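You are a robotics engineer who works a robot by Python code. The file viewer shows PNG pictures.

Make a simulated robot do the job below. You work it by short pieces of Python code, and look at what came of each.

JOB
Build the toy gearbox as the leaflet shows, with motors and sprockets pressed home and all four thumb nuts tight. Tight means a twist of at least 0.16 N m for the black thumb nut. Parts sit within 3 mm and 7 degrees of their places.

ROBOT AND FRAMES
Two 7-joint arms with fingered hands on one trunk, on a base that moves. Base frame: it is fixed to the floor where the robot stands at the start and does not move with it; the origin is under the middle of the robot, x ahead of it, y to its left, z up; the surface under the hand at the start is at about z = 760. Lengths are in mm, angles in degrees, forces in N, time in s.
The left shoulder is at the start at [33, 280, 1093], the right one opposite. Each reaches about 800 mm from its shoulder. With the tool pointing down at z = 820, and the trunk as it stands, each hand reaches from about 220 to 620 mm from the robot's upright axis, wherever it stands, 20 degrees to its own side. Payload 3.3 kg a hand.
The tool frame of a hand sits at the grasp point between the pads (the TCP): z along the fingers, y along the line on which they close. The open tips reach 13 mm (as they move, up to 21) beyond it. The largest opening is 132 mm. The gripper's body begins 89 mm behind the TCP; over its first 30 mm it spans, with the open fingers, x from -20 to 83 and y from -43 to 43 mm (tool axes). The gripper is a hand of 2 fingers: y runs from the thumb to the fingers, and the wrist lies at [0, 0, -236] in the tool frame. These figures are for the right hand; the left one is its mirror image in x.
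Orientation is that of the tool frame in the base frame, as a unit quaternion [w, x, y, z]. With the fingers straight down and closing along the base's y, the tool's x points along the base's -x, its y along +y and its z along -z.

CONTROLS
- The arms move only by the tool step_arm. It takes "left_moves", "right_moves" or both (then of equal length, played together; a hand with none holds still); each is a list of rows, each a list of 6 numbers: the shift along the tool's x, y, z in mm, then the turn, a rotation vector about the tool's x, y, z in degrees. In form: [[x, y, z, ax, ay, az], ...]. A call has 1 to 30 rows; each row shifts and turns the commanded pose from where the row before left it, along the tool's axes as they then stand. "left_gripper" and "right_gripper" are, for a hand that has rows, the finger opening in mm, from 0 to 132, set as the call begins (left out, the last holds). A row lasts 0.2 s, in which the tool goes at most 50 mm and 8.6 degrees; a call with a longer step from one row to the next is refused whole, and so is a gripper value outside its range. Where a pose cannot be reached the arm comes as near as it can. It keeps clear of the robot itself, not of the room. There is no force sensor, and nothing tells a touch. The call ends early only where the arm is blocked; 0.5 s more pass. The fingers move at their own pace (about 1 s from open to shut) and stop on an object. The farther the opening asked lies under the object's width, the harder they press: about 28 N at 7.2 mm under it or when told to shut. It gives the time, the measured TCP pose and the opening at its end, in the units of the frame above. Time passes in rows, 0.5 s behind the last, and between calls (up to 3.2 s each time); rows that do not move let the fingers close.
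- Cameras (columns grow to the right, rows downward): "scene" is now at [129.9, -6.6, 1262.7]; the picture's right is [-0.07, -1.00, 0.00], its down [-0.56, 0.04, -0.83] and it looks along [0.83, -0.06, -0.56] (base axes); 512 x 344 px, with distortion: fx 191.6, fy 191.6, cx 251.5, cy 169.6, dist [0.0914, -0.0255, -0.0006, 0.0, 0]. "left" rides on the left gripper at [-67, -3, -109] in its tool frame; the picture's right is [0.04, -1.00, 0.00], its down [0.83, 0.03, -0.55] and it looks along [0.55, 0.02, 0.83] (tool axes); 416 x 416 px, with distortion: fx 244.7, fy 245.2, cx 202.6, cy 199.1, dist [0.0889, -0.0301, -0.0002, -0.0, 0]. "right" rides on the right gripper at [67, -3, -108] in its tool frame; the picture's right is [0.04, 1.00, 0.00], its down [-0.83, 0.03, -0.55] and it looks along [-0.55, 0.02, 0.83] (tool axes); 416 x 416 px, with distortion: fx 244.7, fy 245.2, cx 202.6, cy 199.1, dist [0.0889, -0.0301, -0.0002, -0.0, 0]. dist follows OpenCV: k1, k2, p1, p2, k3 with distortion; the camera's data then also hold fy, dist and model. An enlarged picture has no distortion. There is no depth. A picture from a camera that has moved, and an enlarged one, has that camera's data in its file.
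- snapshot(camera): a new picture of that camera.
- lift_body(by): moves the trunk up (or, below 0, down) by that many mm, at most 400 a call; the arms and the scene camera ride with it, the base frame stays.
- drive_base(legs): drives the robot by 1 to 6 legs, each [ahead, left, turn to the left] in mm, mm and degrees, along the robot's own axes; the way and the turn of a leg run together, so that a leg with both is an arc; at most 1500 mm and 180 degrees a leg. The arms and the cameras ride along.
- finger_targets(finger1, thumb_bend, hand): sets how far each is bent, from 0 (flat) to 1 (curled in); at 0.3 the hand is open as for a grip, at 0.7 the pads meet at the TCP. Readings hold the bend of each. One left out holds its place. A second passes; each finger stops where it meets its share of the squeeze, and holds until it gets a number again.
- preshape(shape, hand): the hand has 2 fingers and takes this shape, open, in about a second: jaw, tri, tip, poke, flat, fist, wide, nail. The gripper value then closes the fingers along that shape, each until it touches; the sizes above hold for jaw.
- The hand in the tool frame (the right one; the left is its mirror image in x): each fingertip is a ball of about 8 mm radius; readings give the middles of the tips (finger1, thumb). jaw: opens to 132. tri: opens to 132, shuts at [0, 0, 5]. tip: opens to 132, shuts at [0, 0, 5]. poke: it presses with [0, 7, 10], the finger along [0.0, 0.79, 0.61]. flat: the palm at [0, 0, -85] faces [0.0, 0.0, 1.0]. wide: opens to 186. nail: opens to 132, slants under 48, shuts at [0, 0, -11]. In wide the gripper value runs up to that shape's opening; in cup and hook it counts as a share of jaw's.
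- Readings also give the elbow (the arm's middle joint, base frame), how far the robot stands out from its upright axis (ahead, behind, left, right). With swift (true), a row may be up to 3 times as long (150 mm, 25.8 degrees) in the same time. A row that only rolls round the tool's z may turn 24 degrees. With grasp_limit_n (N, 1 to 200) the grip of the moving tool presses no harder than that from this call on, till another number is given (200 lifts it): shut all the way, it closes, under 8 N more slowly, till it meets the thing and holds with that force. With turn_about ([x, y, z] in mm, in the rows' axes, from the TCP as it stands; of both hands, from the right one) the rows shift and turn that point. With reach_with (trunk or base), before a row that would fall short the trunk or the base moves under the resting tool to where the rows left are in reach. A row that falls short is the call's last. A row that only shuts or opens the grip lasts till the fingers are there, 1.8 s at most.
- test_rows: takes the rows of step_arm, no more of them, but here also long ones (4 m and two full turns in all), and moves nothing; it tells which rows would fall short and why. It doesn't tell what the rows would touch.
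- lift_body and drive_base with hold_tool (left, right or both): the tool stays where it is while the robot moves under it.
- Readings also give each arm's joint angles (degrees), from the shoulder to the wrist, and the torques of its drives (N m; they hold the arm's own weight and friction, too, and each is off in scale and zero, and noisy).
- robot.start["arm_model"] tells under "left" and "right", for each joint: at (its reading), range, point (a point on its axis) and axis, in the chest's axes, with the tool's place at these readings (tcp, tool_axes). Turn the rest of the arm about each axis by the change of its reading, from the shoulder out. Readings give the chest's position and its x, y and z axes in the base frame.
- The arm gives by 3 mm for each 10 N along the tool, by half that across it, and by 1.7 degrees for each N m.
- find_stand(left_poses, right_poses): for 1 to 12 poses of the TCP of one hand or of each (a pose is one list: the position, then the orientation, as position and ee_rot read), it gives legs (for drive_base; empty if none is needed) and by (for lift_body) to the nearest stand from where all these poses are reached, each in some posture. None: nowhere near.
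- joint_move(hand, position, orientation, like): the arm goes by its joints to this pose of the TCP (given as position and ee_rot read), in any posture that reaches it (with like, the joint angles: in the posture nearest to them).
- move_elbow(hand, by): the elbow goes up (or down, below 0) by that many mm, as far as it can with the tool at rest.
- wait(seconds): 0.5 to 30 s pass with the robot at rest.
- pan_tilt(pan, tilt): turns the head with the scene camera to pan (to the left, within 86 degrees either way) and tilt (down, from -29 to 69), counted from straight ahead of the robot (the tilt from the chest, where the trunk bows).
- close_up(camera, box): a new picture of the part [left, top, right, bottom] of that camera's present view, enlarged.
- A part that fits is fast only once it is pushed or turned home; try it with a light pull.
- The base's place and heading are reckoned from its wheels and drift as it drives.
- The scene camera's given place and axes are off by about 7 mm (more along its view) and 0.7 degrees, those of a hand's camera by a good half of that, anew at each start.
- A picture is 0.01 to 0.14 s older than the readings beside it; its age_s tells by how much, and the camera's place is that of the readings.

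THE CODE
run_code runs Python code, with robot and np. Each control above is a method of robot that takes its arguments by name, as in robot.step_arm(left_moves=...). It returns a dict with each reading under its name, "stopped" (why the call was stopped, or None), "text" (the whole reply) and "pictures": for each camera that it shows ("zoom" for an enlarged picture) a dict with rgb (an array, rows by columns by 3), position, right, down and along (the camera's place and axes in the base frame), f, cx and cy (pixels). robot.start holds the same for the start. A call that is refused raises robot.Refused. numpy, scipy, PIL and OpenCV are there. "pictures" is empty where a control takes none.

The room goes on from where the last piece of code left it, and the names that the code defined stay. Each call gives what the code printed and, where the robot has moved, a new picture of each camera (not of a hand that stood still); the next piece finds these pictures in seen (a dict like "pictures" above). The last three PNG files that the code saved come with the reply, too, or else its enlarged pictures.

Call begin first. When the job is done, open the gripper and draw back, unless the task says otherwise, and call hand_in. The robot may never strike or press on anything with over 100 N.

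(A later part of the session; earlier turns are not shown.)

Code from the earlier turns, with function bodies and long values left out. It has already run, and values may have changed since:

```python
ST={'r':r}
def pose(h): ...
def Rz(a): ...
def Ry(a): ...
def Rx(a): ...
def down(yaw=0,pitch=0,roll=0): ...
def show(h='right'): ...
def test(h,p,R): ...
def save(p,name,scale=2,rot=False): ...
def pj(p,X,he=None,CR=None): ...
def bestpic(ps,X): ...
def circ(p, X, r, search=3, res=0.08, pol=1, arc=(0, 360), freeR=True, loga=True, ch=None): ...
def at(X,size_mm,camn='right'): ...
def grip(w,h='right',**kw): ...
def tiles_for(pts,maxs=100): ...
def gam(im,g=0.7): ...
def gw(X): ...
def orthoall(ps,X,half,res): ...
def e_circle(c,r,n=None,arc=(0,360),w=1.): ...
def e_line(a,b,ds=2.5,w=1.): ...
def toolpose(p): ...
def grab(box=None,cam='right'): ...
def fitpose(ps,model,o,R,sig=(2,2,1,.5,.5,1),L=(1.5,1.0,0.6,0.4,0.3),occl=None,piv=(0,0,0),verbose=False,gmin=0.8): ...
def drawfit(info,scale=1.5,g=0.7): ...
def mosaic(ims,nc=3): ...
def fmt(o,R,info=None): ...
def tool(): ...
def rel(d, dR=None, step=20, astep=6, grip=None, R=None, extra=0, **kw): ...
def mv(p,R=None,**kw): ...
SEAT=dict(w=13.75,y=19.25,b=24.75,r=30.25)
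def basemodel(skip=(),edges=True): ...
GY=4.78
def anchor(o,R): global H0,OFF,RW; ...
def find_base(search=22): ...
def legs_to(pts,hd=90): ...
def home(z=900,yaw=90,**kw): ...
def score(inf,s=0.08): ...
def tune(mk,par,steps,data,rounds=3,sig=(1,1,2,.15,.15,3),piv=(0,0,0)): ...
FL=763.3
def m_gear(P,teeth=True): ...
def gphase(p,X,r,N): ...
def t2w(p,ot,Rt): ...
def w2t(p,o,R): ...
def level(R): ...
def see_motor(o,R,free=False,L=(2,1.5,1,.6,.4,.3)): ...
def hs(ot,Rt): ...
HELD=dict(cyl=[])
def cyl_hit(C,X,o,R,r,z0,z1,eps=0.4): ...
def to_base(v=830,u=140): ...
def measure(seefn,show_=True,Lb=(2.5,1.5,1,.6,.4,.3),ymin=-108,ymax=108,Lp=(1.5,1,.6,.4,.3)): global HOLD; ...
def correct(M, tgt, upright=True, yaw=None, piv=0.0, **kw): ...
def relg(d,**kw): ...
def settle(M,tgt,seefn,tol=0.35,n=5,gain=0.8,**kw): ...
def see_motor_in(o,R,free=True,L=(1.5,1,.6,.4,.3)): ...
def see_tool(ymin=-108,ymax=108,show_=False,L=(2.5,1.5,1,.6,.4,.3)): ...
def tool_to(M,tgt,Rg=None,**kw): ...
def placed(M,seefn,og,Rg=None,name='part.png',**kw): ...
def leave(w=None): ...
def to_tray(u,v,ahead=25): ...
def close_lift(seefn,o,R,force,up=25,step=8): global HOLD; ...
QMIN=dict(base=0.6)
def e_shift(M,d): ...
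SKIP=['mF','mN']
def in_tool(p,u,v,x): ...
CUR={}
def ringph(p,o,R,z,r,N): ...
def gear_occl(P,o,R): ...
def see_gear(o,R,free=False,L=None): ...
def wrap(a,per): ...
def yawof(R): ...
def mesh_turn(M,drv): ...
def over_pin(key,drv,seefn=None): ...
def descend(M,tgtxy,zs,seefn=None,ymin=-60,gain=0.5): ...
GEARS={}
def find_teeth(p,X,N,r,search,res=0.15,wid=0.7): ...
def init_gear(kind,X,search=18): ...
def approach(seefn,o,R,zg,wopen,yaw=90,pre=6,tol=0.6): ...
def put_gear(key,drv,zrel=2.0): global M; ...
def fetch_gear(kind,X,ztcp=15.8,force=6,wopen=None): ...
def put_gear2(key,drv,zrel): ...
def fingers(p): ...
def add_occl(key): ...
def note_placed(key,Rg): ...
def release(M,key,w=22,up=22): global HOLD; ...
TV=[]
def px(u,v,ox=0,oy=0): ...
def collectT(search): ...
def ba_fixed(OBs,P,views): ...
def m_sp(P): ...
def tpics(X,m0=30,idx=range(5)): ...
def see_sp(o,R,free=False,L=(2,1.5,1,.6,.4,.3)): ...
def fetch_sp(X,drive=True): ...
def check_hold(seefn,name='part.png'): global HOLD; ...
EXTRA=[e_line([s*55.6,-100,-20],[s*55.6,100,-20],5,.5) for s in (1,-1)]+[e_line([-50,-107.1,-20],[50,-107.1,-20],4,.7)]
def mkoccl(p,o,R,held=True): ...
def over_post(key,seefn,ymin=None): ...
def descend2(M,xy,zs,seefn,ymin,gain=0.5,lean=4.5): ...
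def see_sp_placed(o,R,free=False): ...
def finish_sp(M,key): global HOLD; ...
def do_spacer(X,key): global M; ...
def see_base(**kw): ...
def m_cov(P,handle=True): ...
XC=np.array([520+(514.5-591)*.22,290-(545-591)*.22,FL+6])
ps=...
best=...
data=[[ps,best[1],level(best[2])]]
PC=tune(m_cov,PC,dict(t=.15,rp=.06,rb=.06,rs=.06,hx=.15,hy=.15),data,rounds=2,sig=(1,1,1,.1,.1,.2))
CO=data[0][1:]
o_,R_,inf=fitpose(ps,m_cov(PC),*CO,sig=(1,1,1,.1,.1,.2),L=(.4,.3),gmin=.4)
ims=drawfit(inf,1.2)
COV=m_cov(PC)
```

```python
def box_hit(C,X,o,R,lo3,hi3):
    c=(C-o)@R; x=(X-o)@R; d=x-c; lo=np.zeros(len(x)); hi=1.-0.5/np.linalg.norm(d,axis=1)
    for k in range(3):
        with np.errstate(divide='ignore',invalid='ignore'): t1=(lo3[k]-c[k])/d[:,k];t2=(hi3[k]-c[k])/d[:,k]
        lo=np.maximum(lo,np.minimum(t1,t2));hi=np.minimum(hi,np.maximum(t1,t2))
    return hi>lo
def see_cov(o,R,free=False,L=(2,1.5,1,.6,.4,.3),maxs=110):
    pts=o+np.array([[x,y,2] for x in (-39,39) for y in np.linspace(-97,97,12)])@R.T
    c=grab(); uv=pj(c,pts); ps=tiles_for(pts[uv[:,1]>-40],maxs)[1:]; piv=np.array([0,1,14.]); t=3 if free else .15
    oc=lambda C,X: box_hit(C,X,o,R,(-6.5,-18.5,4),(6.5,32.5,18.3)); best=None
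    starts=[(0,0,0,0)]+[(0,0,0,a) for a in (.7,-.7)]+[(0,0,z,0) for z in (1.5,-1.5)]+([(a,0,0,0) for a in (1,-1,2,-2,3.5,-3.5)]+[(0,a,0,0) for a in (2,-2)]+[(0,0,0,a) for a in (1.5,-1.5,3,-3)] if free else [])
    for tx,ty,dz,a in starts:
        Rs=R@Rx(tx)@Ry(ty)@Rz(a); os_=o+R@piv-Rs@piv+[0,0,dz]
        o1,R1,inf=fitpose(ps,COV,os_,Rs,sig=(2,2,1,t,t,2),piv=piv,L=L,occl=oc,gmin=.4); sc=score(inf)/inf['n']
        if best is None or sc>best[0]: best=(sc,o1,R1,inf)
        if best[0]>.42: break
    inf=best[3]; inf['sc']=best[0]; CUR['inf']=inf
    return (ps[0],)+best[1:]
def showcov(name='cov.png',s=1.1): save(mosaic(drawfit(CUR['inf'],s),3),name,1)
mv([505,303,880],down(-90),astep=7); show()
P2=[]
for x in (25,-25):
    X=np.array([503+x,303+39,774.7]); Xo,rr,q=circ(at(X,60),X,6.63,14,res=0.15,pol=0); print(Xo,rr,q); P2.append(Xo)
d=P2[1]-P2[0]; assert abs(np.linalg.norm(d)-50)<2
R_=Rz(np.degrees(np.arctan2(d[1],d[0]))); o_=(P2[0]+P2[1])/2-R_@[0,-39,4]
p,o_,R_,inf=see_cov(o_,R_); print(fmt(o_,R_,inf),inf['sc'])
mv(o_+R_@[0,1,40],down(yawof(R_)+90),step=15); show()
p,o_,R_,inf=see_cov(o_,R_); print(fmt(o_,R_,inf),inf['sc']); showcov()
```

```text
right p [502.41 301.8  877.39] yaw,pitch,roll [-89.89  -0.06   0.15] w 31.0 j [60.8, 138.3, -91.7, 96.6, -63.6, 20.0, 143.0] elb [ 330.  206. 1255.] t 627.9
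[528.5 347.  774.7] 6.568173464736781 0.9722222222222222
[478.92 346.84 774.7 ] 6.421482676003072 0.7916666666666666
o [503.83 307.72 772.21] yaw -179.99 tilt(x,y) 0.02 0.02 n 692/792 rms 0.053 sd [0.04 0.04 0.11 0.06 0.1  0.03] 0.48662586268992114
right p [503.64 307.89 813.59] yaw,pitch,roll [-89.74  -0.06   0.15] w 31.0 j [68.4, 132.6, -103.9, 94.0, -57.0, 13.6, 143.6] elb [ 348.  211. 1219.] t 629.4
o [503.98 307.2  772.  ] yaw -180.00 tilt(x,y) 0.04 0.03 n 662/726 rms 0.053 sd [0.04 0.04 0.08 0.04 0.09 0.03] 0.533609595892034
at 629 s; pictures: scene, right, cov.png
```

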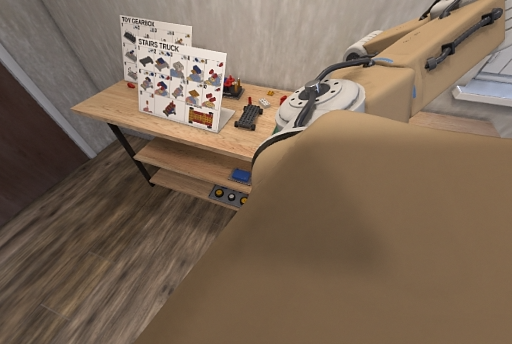

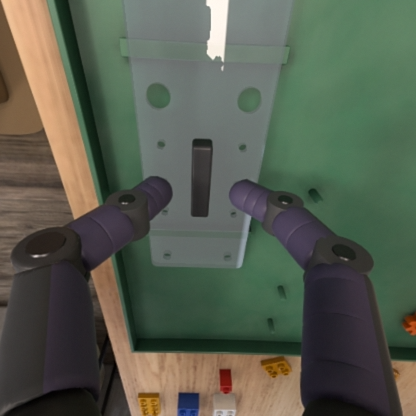

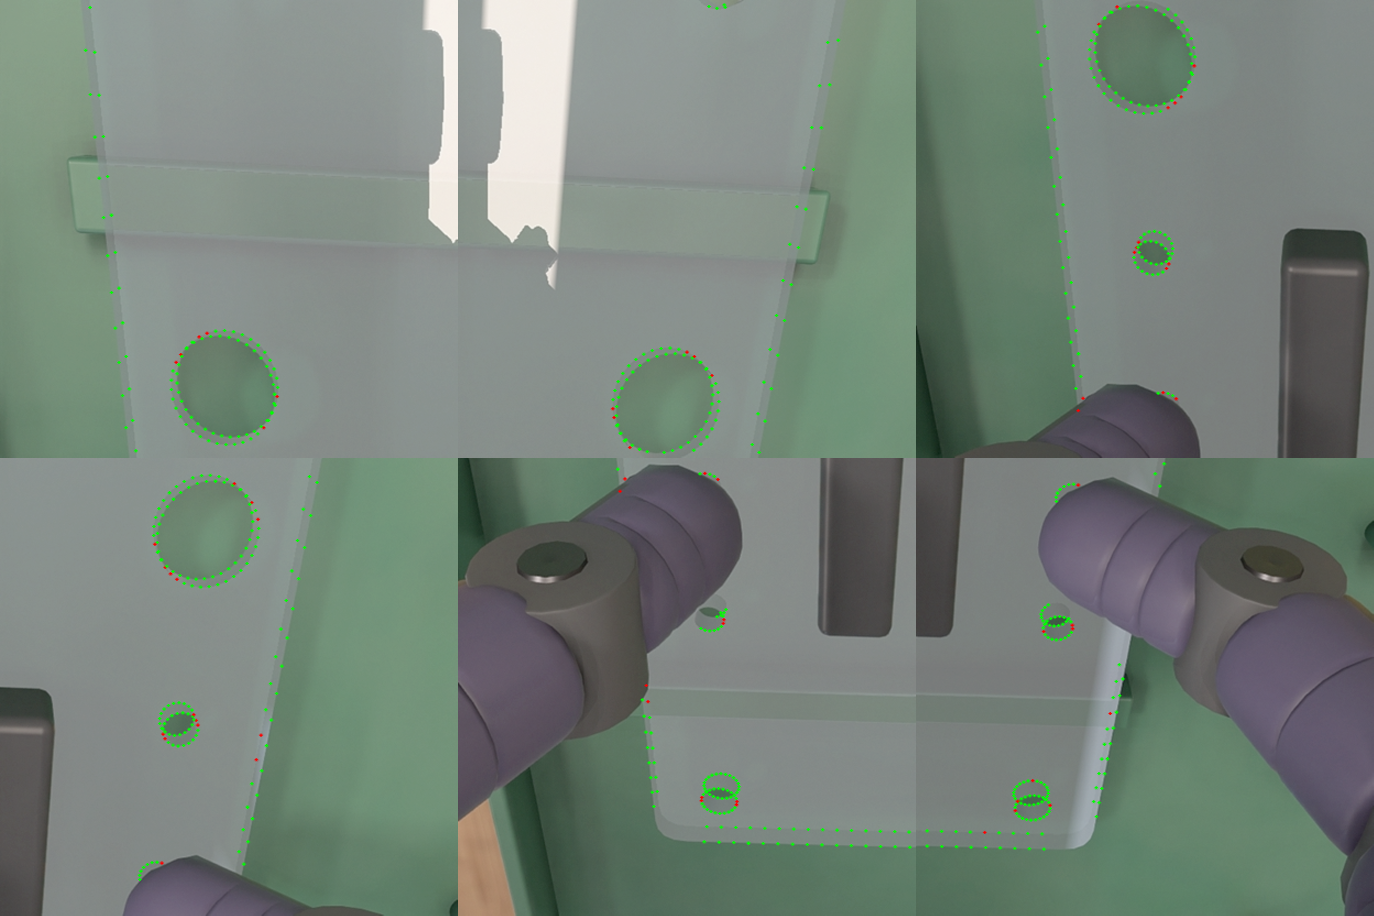

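```python
for i in range(4):
    tp,tR=tool(); e=o_+R_@[0,1.5,19.2+(4 if i==0 else 0)]-tp; print(e)
    if i and np.linalg.norm(e[:2])<.7 and abs(e[2])<.45: break
    rel(e*(1 if i<2 else .8),step=6,grip=26)
    p,o_,R_,inf=see_cov(o_,R_); assert inf['sc']>.35
r=grip(0,grasp_limit_n=22); print(r['right_grip_width'],r['right_fingertips'])
p,o_,R_,inf=see_cov(o_,R_,True); HOLD=w2t(p,o_,R_); print(fmt(o_,R_,inf),inf['sc'],hs(*HOLD))
rel([0,0,15],step=4)
o_,R_=check_hold(see_cov,None); print(fmt(o_,R_),CUR['inf']['sc']); showcov()
```

```text
[ -0.29   0.67 -18.44]
[-0.11 -0.93 -2.6 ]
[-0.5  -0.13  0.16]
6.5 [[-0.1, 12.0, 4.0], [-0.1, -9.8, 4.5]]
o [505.67 308.93 773.72] yaw -179.95 tilt(x,y) -0.07 -0.91 n 812/891 rms 0.050 sd [0.03 0.03 0.06 0.03 0.08 0.02] 0.5598321744596588 in tool [ 1.13  0.7  18.18] lean(x,y) 0.01 1.11
  in tool [ 1.14  0.71 18.17] lean(x,y) -0.09 1.39 785/860 6.6
o [504.92 306.82 787.67] yaw -179.86 tilt(x,y) -0.04 -1.31 0.5601332578782201
at 634 s; pictures: scene, right, cov.png
```

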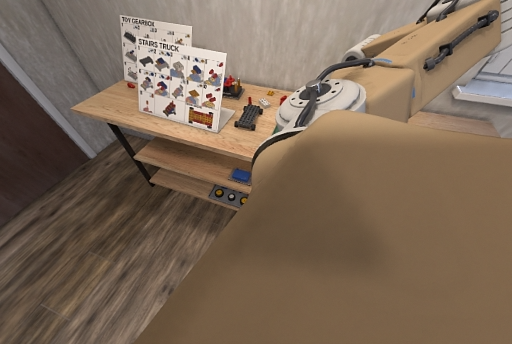

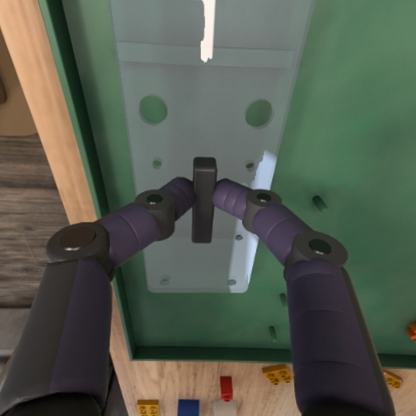

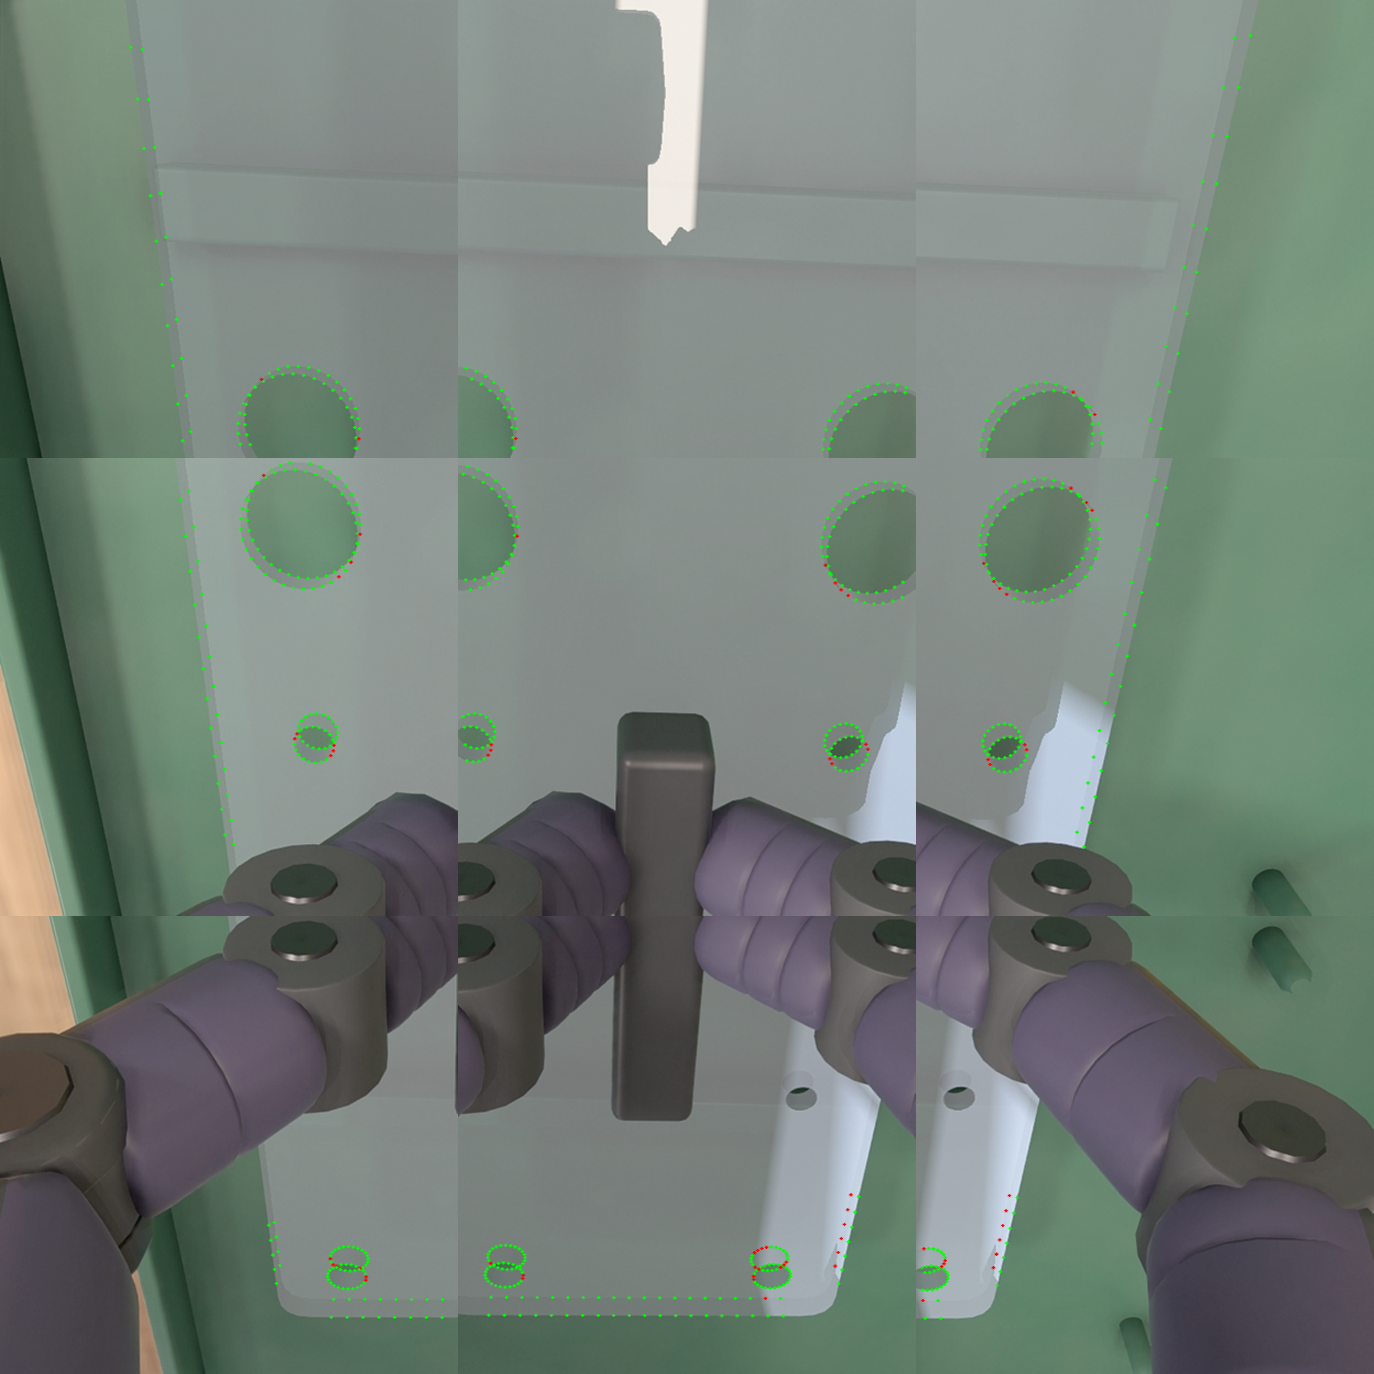

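```python
mv([505,305,870],step=12)
for y in (-30,30,90):
    mv([505,305,870],down(y),astep=5)
o_,R_=check_hold(see_cov,None); print(fmt(o_,R_),CUR['inf']['sc']); show()
home(step=12); show()
o_,R_=check_hold(see_cov,None); print(fmt(o_,R_),CUR['inf']['sc'])
```

```text
in tool [ 1.15  0.58 18.2 ] lean(x,y) -0.14 1.19 792/859 6.6
o [503.12 303.93 851.91] yaw -0.15 tilt(x,y) -0.20 -1.40 0.483703096568595
right p [504.01 305.14 870.29] yaw,pitch,roll [90.01  0.02 -0.26] w 6.6 j [31.0, 135.8, -101.9, 101.0, -23.1, 28.7, -20.4] elb [ 334.  279. 1316.] t 643.8
right p [503.93 366.8  899.39] yaw,pitch,roll [90.01 -0.34  0.39] w 6.6 j [23.8, 136.4, -86.5, 102.3, -28.9, 31.9, -13.0] elb [ 334.  309. 1332.] t 645.3
  in tool [ 1.14  0.55 18.2 ] lean(x,y) -0.13 1.18 801/860 6.6
o [503.97 365.55 882.25] yaw -0.23 tilt(x,y) -0.52 -0.91 0.46296410842137
at 645 s; pictures: scene, right, 3429_zoom.png, 3430_zoom.png, 3431_zoom.png
```

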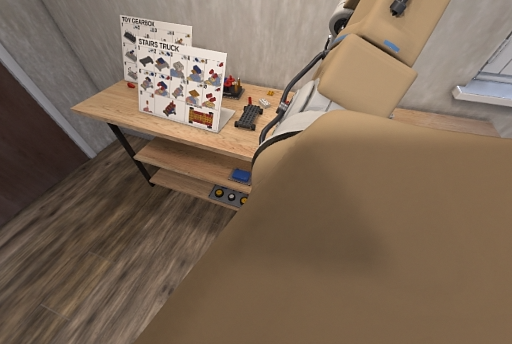

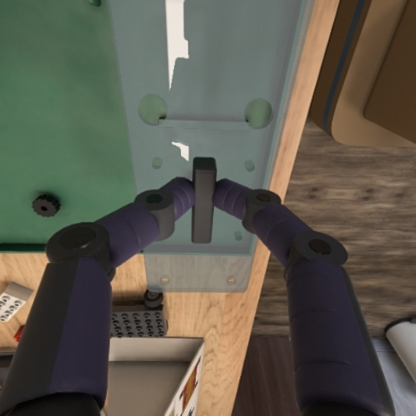

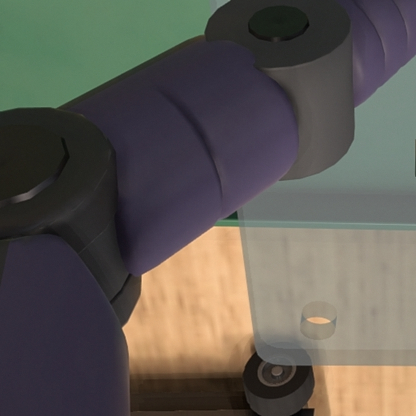

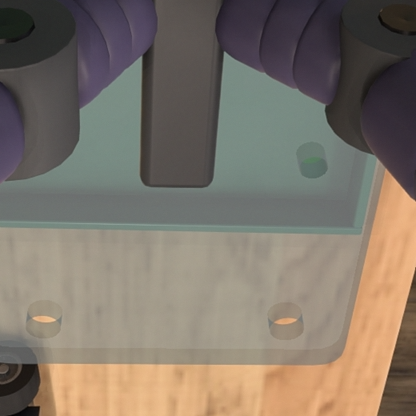

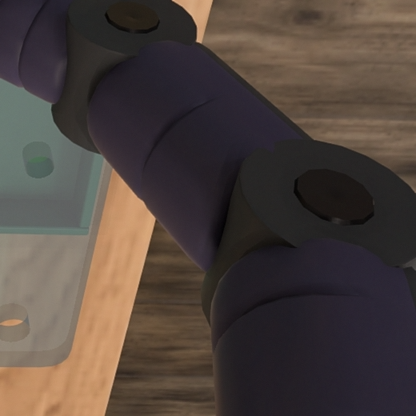

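```python
_fitpose=fitpose; GMIN=dict(g=0.8)
def fitpose(*a,**k):
    k.setdefault('gmin',GMIN['g']); return _fitpose(*a,**k)
HELD['cyl']=[(6.5,4,18)]
legs_to([(140,520),(140,835)]); show()
GMIN['g']=0.3; SHOWB=True
o,R=find_base(); print(fmt(o,R))
QMIN['base']=0.45
c,o,R,inf=see_base(o=o,R=R,show_=True); print(fmt(o,R,inf))
```

```text
rob (array([147.94, 834.13]), np.float64(90.041075029511))
right p [820.08 853.62 899.69] yaw,pitch,roll [90.11 -0.17  0.19] w 6.6 j [23.9, 136.4, -86.7, 102.2, -28.6, 31.9, -13.5] elb [ 646.  795. 1333.] t 650.2
o [821.27 898.84 789.1 ] yaw 4.80 tilt(x,y) 0.00 0.00
o [821.35 898.84 789.16] yaw 4.78 tilt(x,y) -0.01 0.02 n 231/323 rms 0.066 sd [0.04 0.04 0.12 0.04 0.06 0.04]
at 650 s; pictures: scene, right, left, base.png
```

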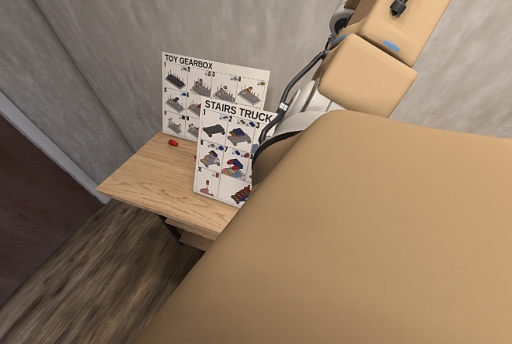

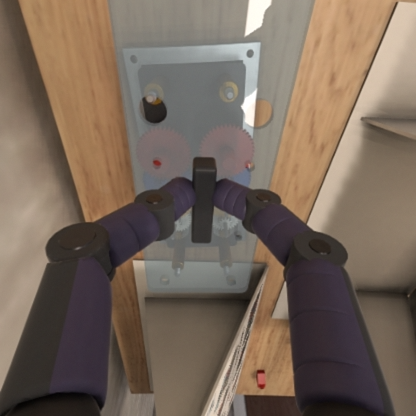

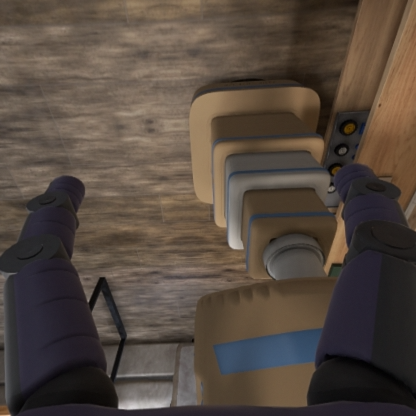

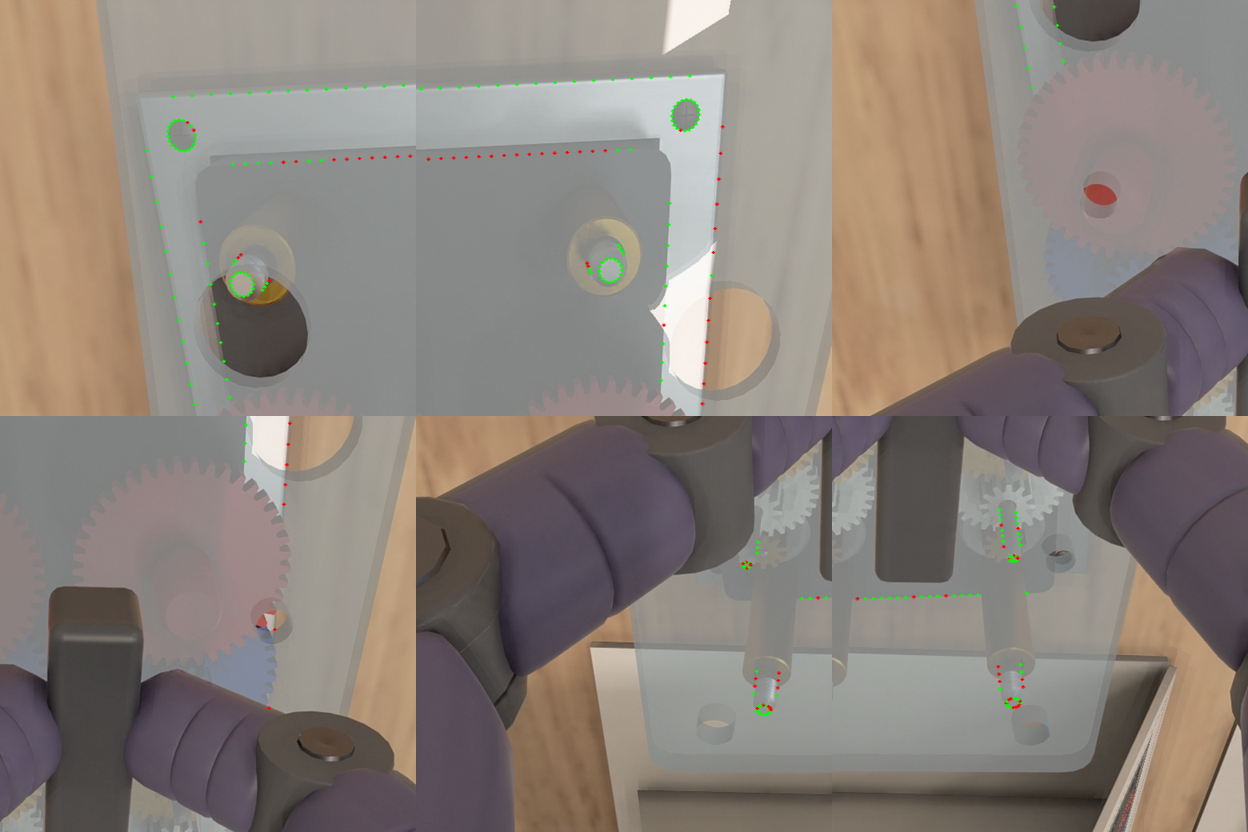

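```python
anchor(o,R)
def measure_cov(show_=True):
    global HOLD
    c,ob,Rb,ib=see_base(show_=show_,maxs=100)
    o,R=t2w(c,*HOLD); p,o,R,ip=see_cov(o,R,True,L=(1,.7,.5,.4,.3)); HOLD=w2t(p,o,R)
    og=(o-ob)@Rb; Rg=Rb.T@R; tp,tR=toolpose(c)
    M=dict(og=og,Rg=Rg,tg=(tp-ob)@Rb,tRg=Rb.T@tR,tR=tR,Rb=Rb,ob=ob,c=c,p=p,ip=ip,ib=ib)
    print(f"cover {og} lean {np.degrees(Rg[:2,2])} yaw {yawof(Rg):.2f} | tcp {M['tg']} | hold {HOLD[0]} | fit {ib['inl']}/{ib['n']} sd {ib['sd']} {ip['inl']}/{ip['n']} w {ST['r']['right_grip_width']}")
    if show_: showcov()
    return M
mv(gw([0,1,72+18]),down(90+GY),step=12)
M=measure_cov(False)
correct(M,[0,0,66],yaw=-yawof(M['Rg']),step=5); M=measure_cov()
```

```text
anchor shift [0.85 5.14 0.06] -0.0
cover [-1.08 -1.39 71.31] lean [-1.03  0.26] yaw -0.37 | tcp [-0.48 -0.22 89.49] | hold [ 1.14  0.55 18.19] | fit 171/313 sd [0.06 0.1  0.18 0.09 0.1  0.06] 774/861 w 6.6
cover [ 0.32  0.5  66.34] lean [-0.37 -0.18] yaw 0.20 | tcp [ 1.12  1.54 84.53] | hold [ 1.14  0.55 18.19] | fit 137/254 sd [0.06 0.11 0.19 0.1  0.1  0.06] 781/861 w 6.6
at 652 s; pictures: scene, right, base.png, cov.png
```

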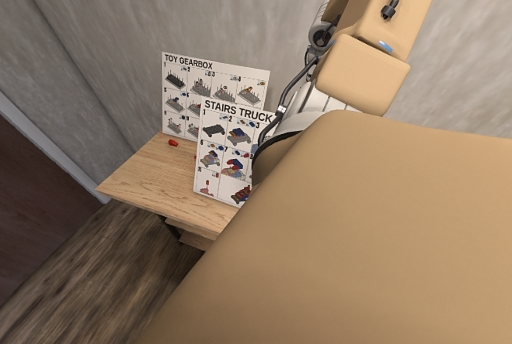

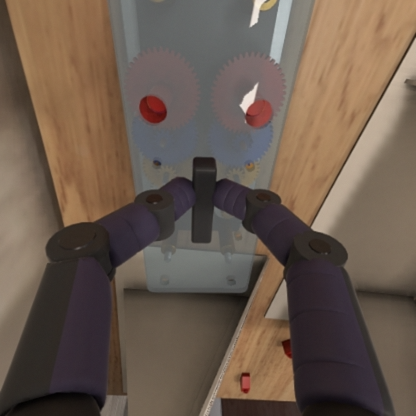

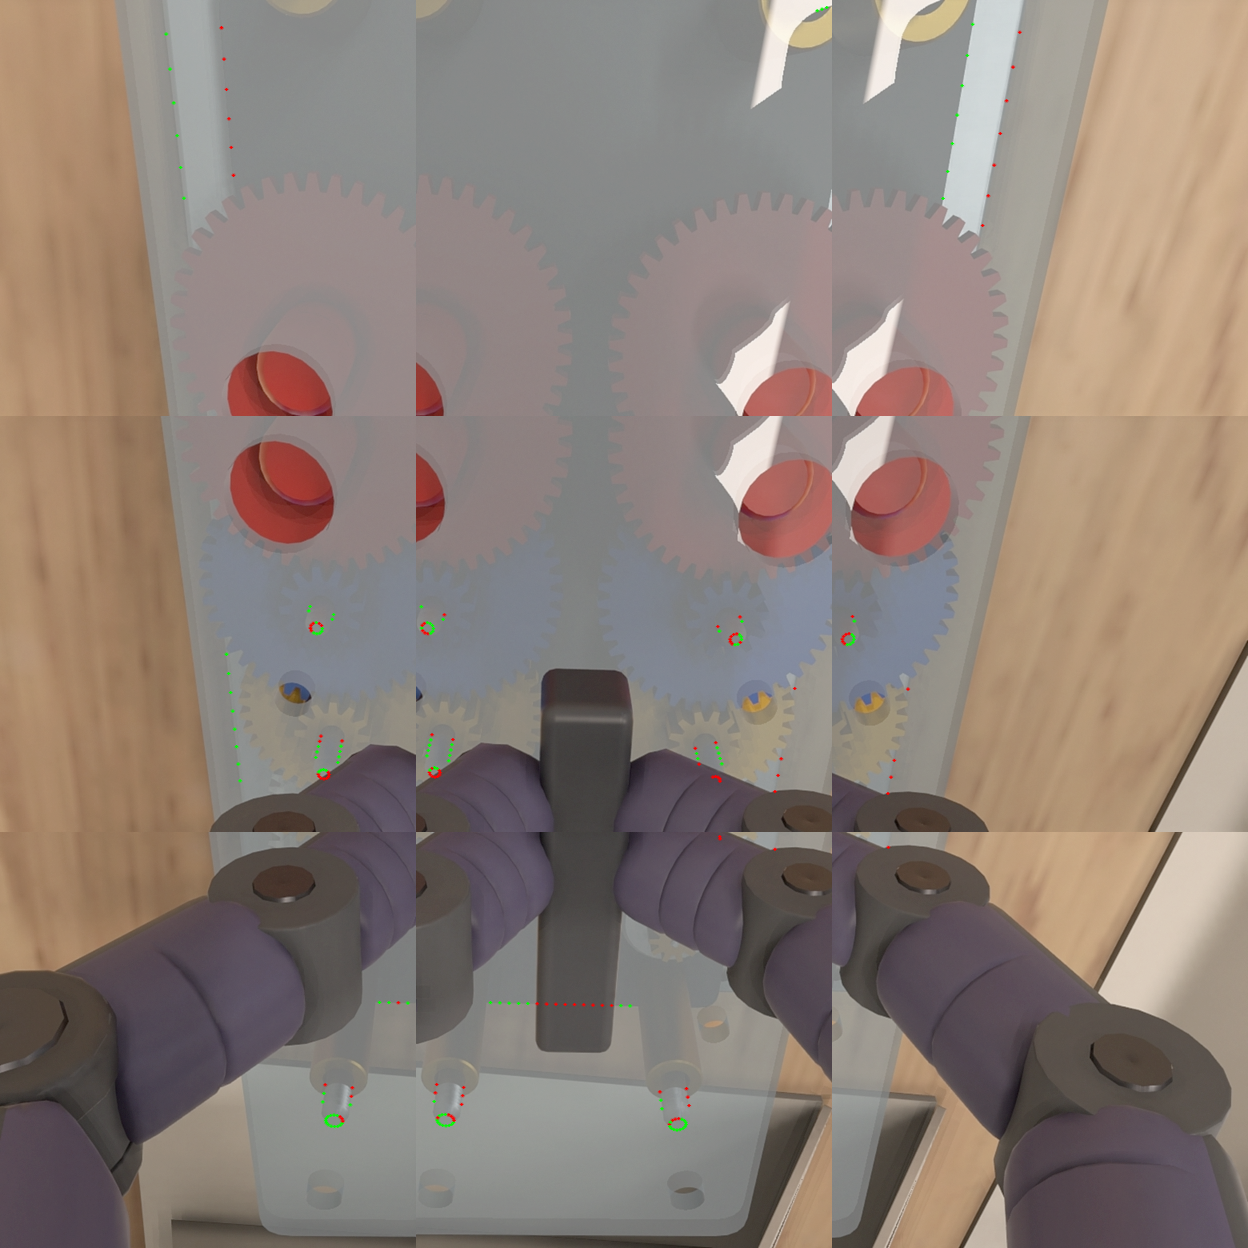

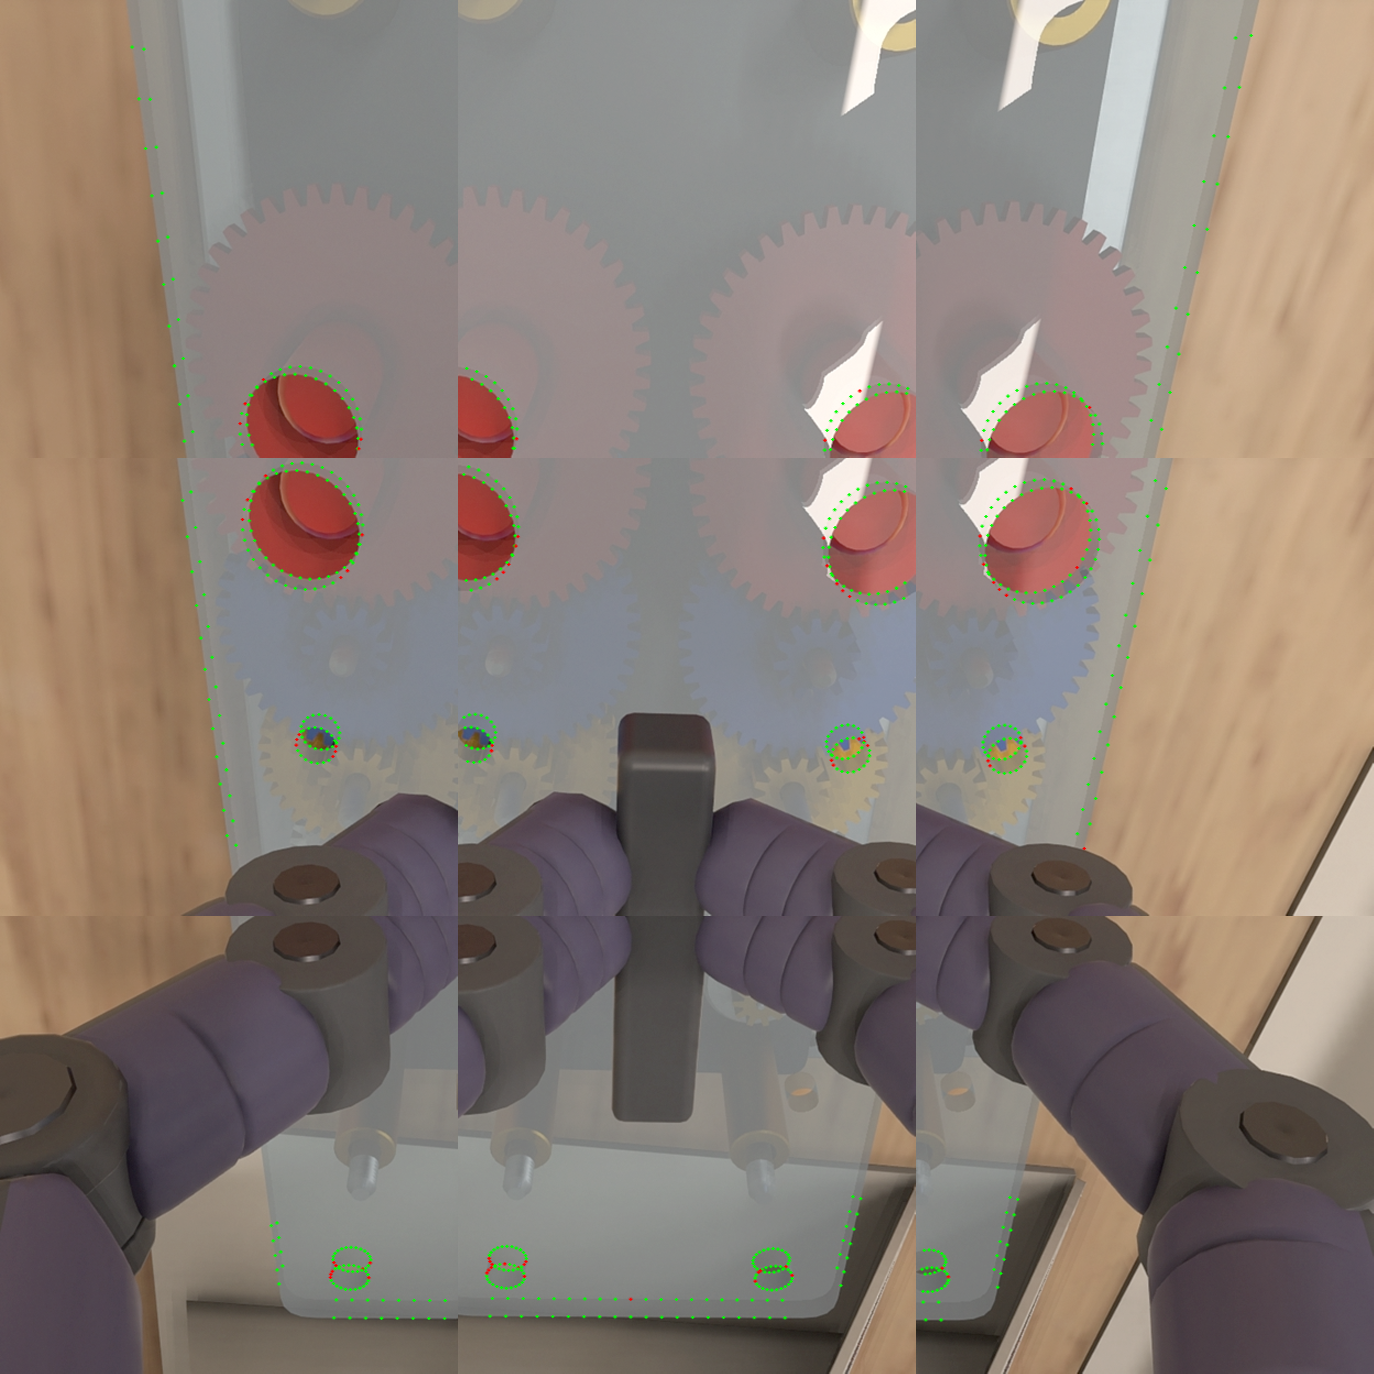

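```python
def e_rot(M,R):
    return [('pts',m[1]@R.T,m[2]@R.T,m[3]) if m[0]=='pts' else m for m in M]
GPOS=dict(rF=(24.6,-38.75),rN=(-25.07,-38.8),bF=(25.15,-11.76),bN=(-24.99,-11.7))
EXTRA0=list(EXTRA); EXG=[]
for k,(x,y) in GPOS.items():
    P,Rg=GEARS[k]; m=m_gear(P); EXG+=e_shift(e_rot(m[:2] if k[0]=='r' else m[:1],level(Rg)),[x,y,SEAT[k[0]]])
EXTRA=EXTRA0+EXG
def gearinl(ib):
    n0=len(basemodel(SKIP))+len(EXTRA0); return [f"{ib['mask'][ib['ids']==n0+j].sum()}/{(ib['ids']==n0+j).sum()}" for j in range(len(EXG))]
M=measure_cov(False); print(gearinl(M['ib']))
correct(M,[-.1,0,58],yaw=-yawof(M['Rg']),step=4); M=measure_cov(False)
for i in range(4):
    if np.linalg.norm(M['og'][:2]-[-.1,0])<.4 and abs(yawof(M['Rg']))<.25 and M['og'][2]<57: break
    correct(M,M['og']+.8*(np.array([-.1,0,56])-M['og']),yaw=-.8*yawof(M['Rg']),upright=False); M=measure_cov(False)
print(gearinl(M['ib'])); save(mosaic(drawfit(M['ib'],1),3),'base.png',1)
```

```text
cover [ 0.32  0.71 66.3 ] lean [-0.41 -0.12] yaw 0.14 | tcp [ 1.11  1.77 84.48] | hold [ 1.14  0.54 18.18] | fit 845/1215 sd [0.03 0.03 0.08 0.05 0.07 0.03] 779/862 w 6.6
['196/227', '29/114', '204/227', '77/136', '96/116', '115/136']
cover [-0.2   0.14 59.12] lean [0.1  0.07] yaw 0.13 | tcp [ 0.76  1.25 77.3 ] | hold [ 1.13  0.54 18.2 ] | fit 864/1155 sd [0.03 0.03 0.08 0.05 0.06 0.04] 782/862 w 6.6
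cover [-0.2   0.83 56.16] lean [0.1  0.07] yaw 0.10 | tcp [ 0.74  1.95 74.33] | hold [ 1.14  0.54 18.19] | fit 863/1162 sd [0.03 0.03 0.08 0.05 0.06 0.03] 781/861 w 6.6
cover [ 0.33  0.17 55.73] lean [0.11 0.09] yaw 0.14 | tcp [ 1.29  1.28 73.9 ] | hold [ 1.13  0.54 18.19] | fit 884/1123 sd [0.03 0.03 0.08 0.05 0.06 0.03] 770/861 w 6.6
cover [-0.28 -0.43 55.93] lean [0.27 0.11] yaw -0.41 | tcp [ 0.66  0.68 74.12] | hold [ 1.12  0.51 18.21] | fit 864/1087 sd [0.03 0.03 0.07 0.05 0.06 0.03] 776/861 w 6.8
cover [-0.24 -0.   56.17] lean [2.22 0.25] yaw 0.06 | tcp [ 0.65  1.15 74.31] | hold [ 1.14  0.47 18.16] | fit 896/1110 sd [0.03 0.03 0.07 0.05 0.06 0.03] 778/861 w 6.5
['197/224', '70/87', '199/228', '109/121', '104/124', '126/144']
at 655 s; pictures: scene, right, base.png
```

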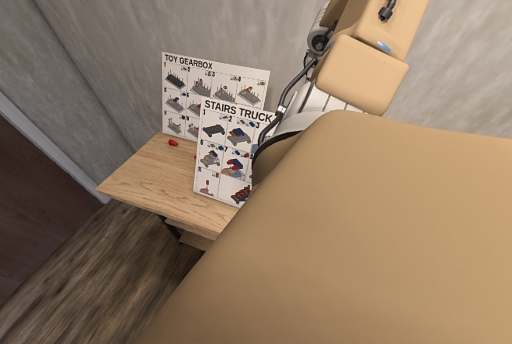

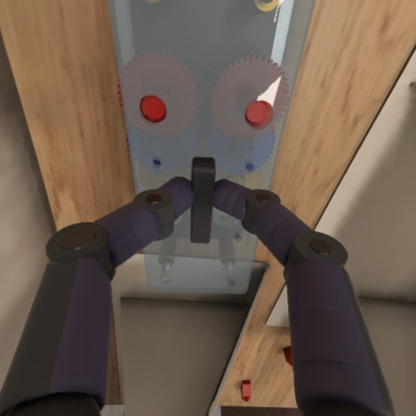

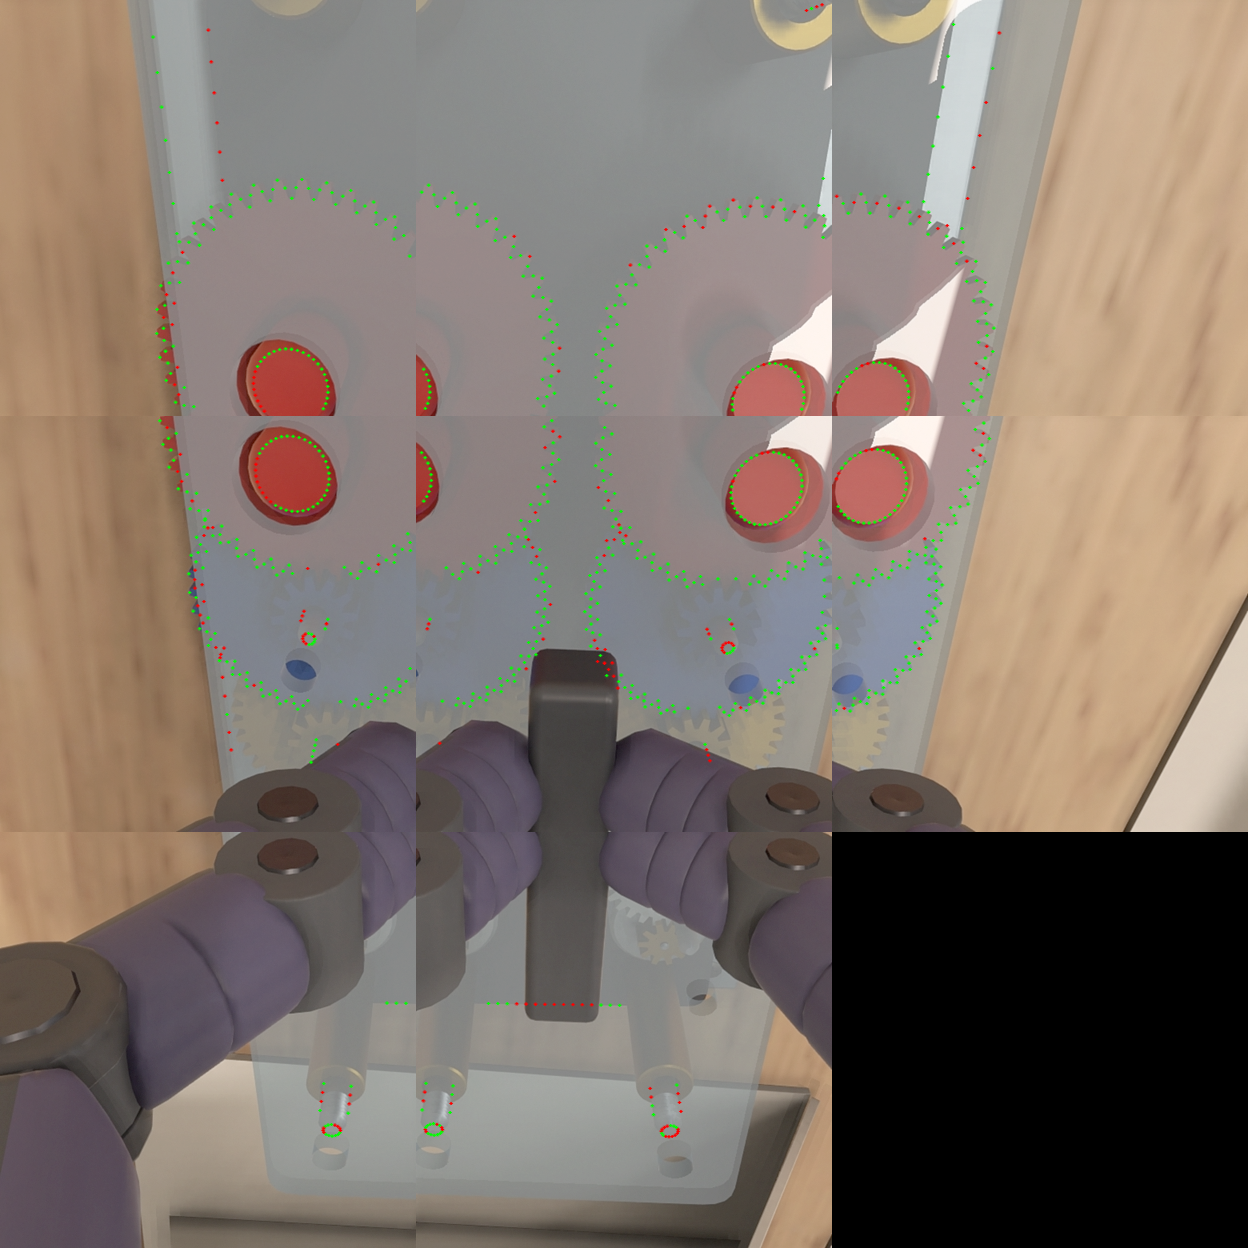

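```python
correct(M,[-.1,0,56],yaw=-yawof(M['Rg'])); M=measure_cov(False)
def cov_ok(M): return np.linalg.norm(M['og'][:2])<.75 and abs(yawof(M['Rg']))<.35 and abs(np.degrees(M['Rg'][1,2]))<.6 and abs(np.degrees(M['Rg'][0,2]))<1.2
for i in range(3):
    if cov_ok(M): break
    correct(M,M['og']+.8*(np.array([-.1,0,56])-M['og']),yaw=-.8*yawof(M['Rg'])); M=measure_cov(False)
if cov_ok(M):
    relg([-.5*M['og'][0],-.5*M['og'][1],52.8-M['og'][2]],step=1.5); M=measure_cov(False); print(ST['r']['right_joint torques'])
    if cov_ok(M):
        relg([-.5*M['og'][0],-.5*M['og'][1],48.5-M['og'][2]],step=1.5); M=measure_cov(True); print(ST['r']['right_joint torques'])
```

```text
cover [ 0.26 -0.02 56.17] lean [ 0.11 -0.26] yaw 0.13 | tcp [ 0.46  0.97 74.33] | hold [ 1.14  0.48 18.14] | fit 896/1114 sd [0.03 0.03 0.08 0.05 0.06 0.03] 767/856 w 6.5
cover [-0.62  0.36 52.36] lean [ 0.13 -0.17] yaw 0.11 | tcp [-0.37  1.38 70.54] | hold [ 1.16  0.54 18.16] | fit 922/1159 sd [0.03 0.03 0.07 0.04 0.06 0.03] 759/857 w 6.6
[-0.86, 11.27, 2.83, -1.71, 0.04, -0.11, 0.1]
cover [-0.58 -0.34 47.87] lean [ 0.22 -0.24] yaw 0.07 | tcp [-0.33  0.65 66.06] | hold [ 1.14  0.53 18.17] | fit 828/1078 sd [0.03 0.03 0.06 0.04 0.07 0.03] 675/856 w 6.6
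[-1.41, 10.94, 2.98, -1.1, -0.08, -0.13, 0.18]
at 658 s; pictures: scene, right, base.png, cov.png
```

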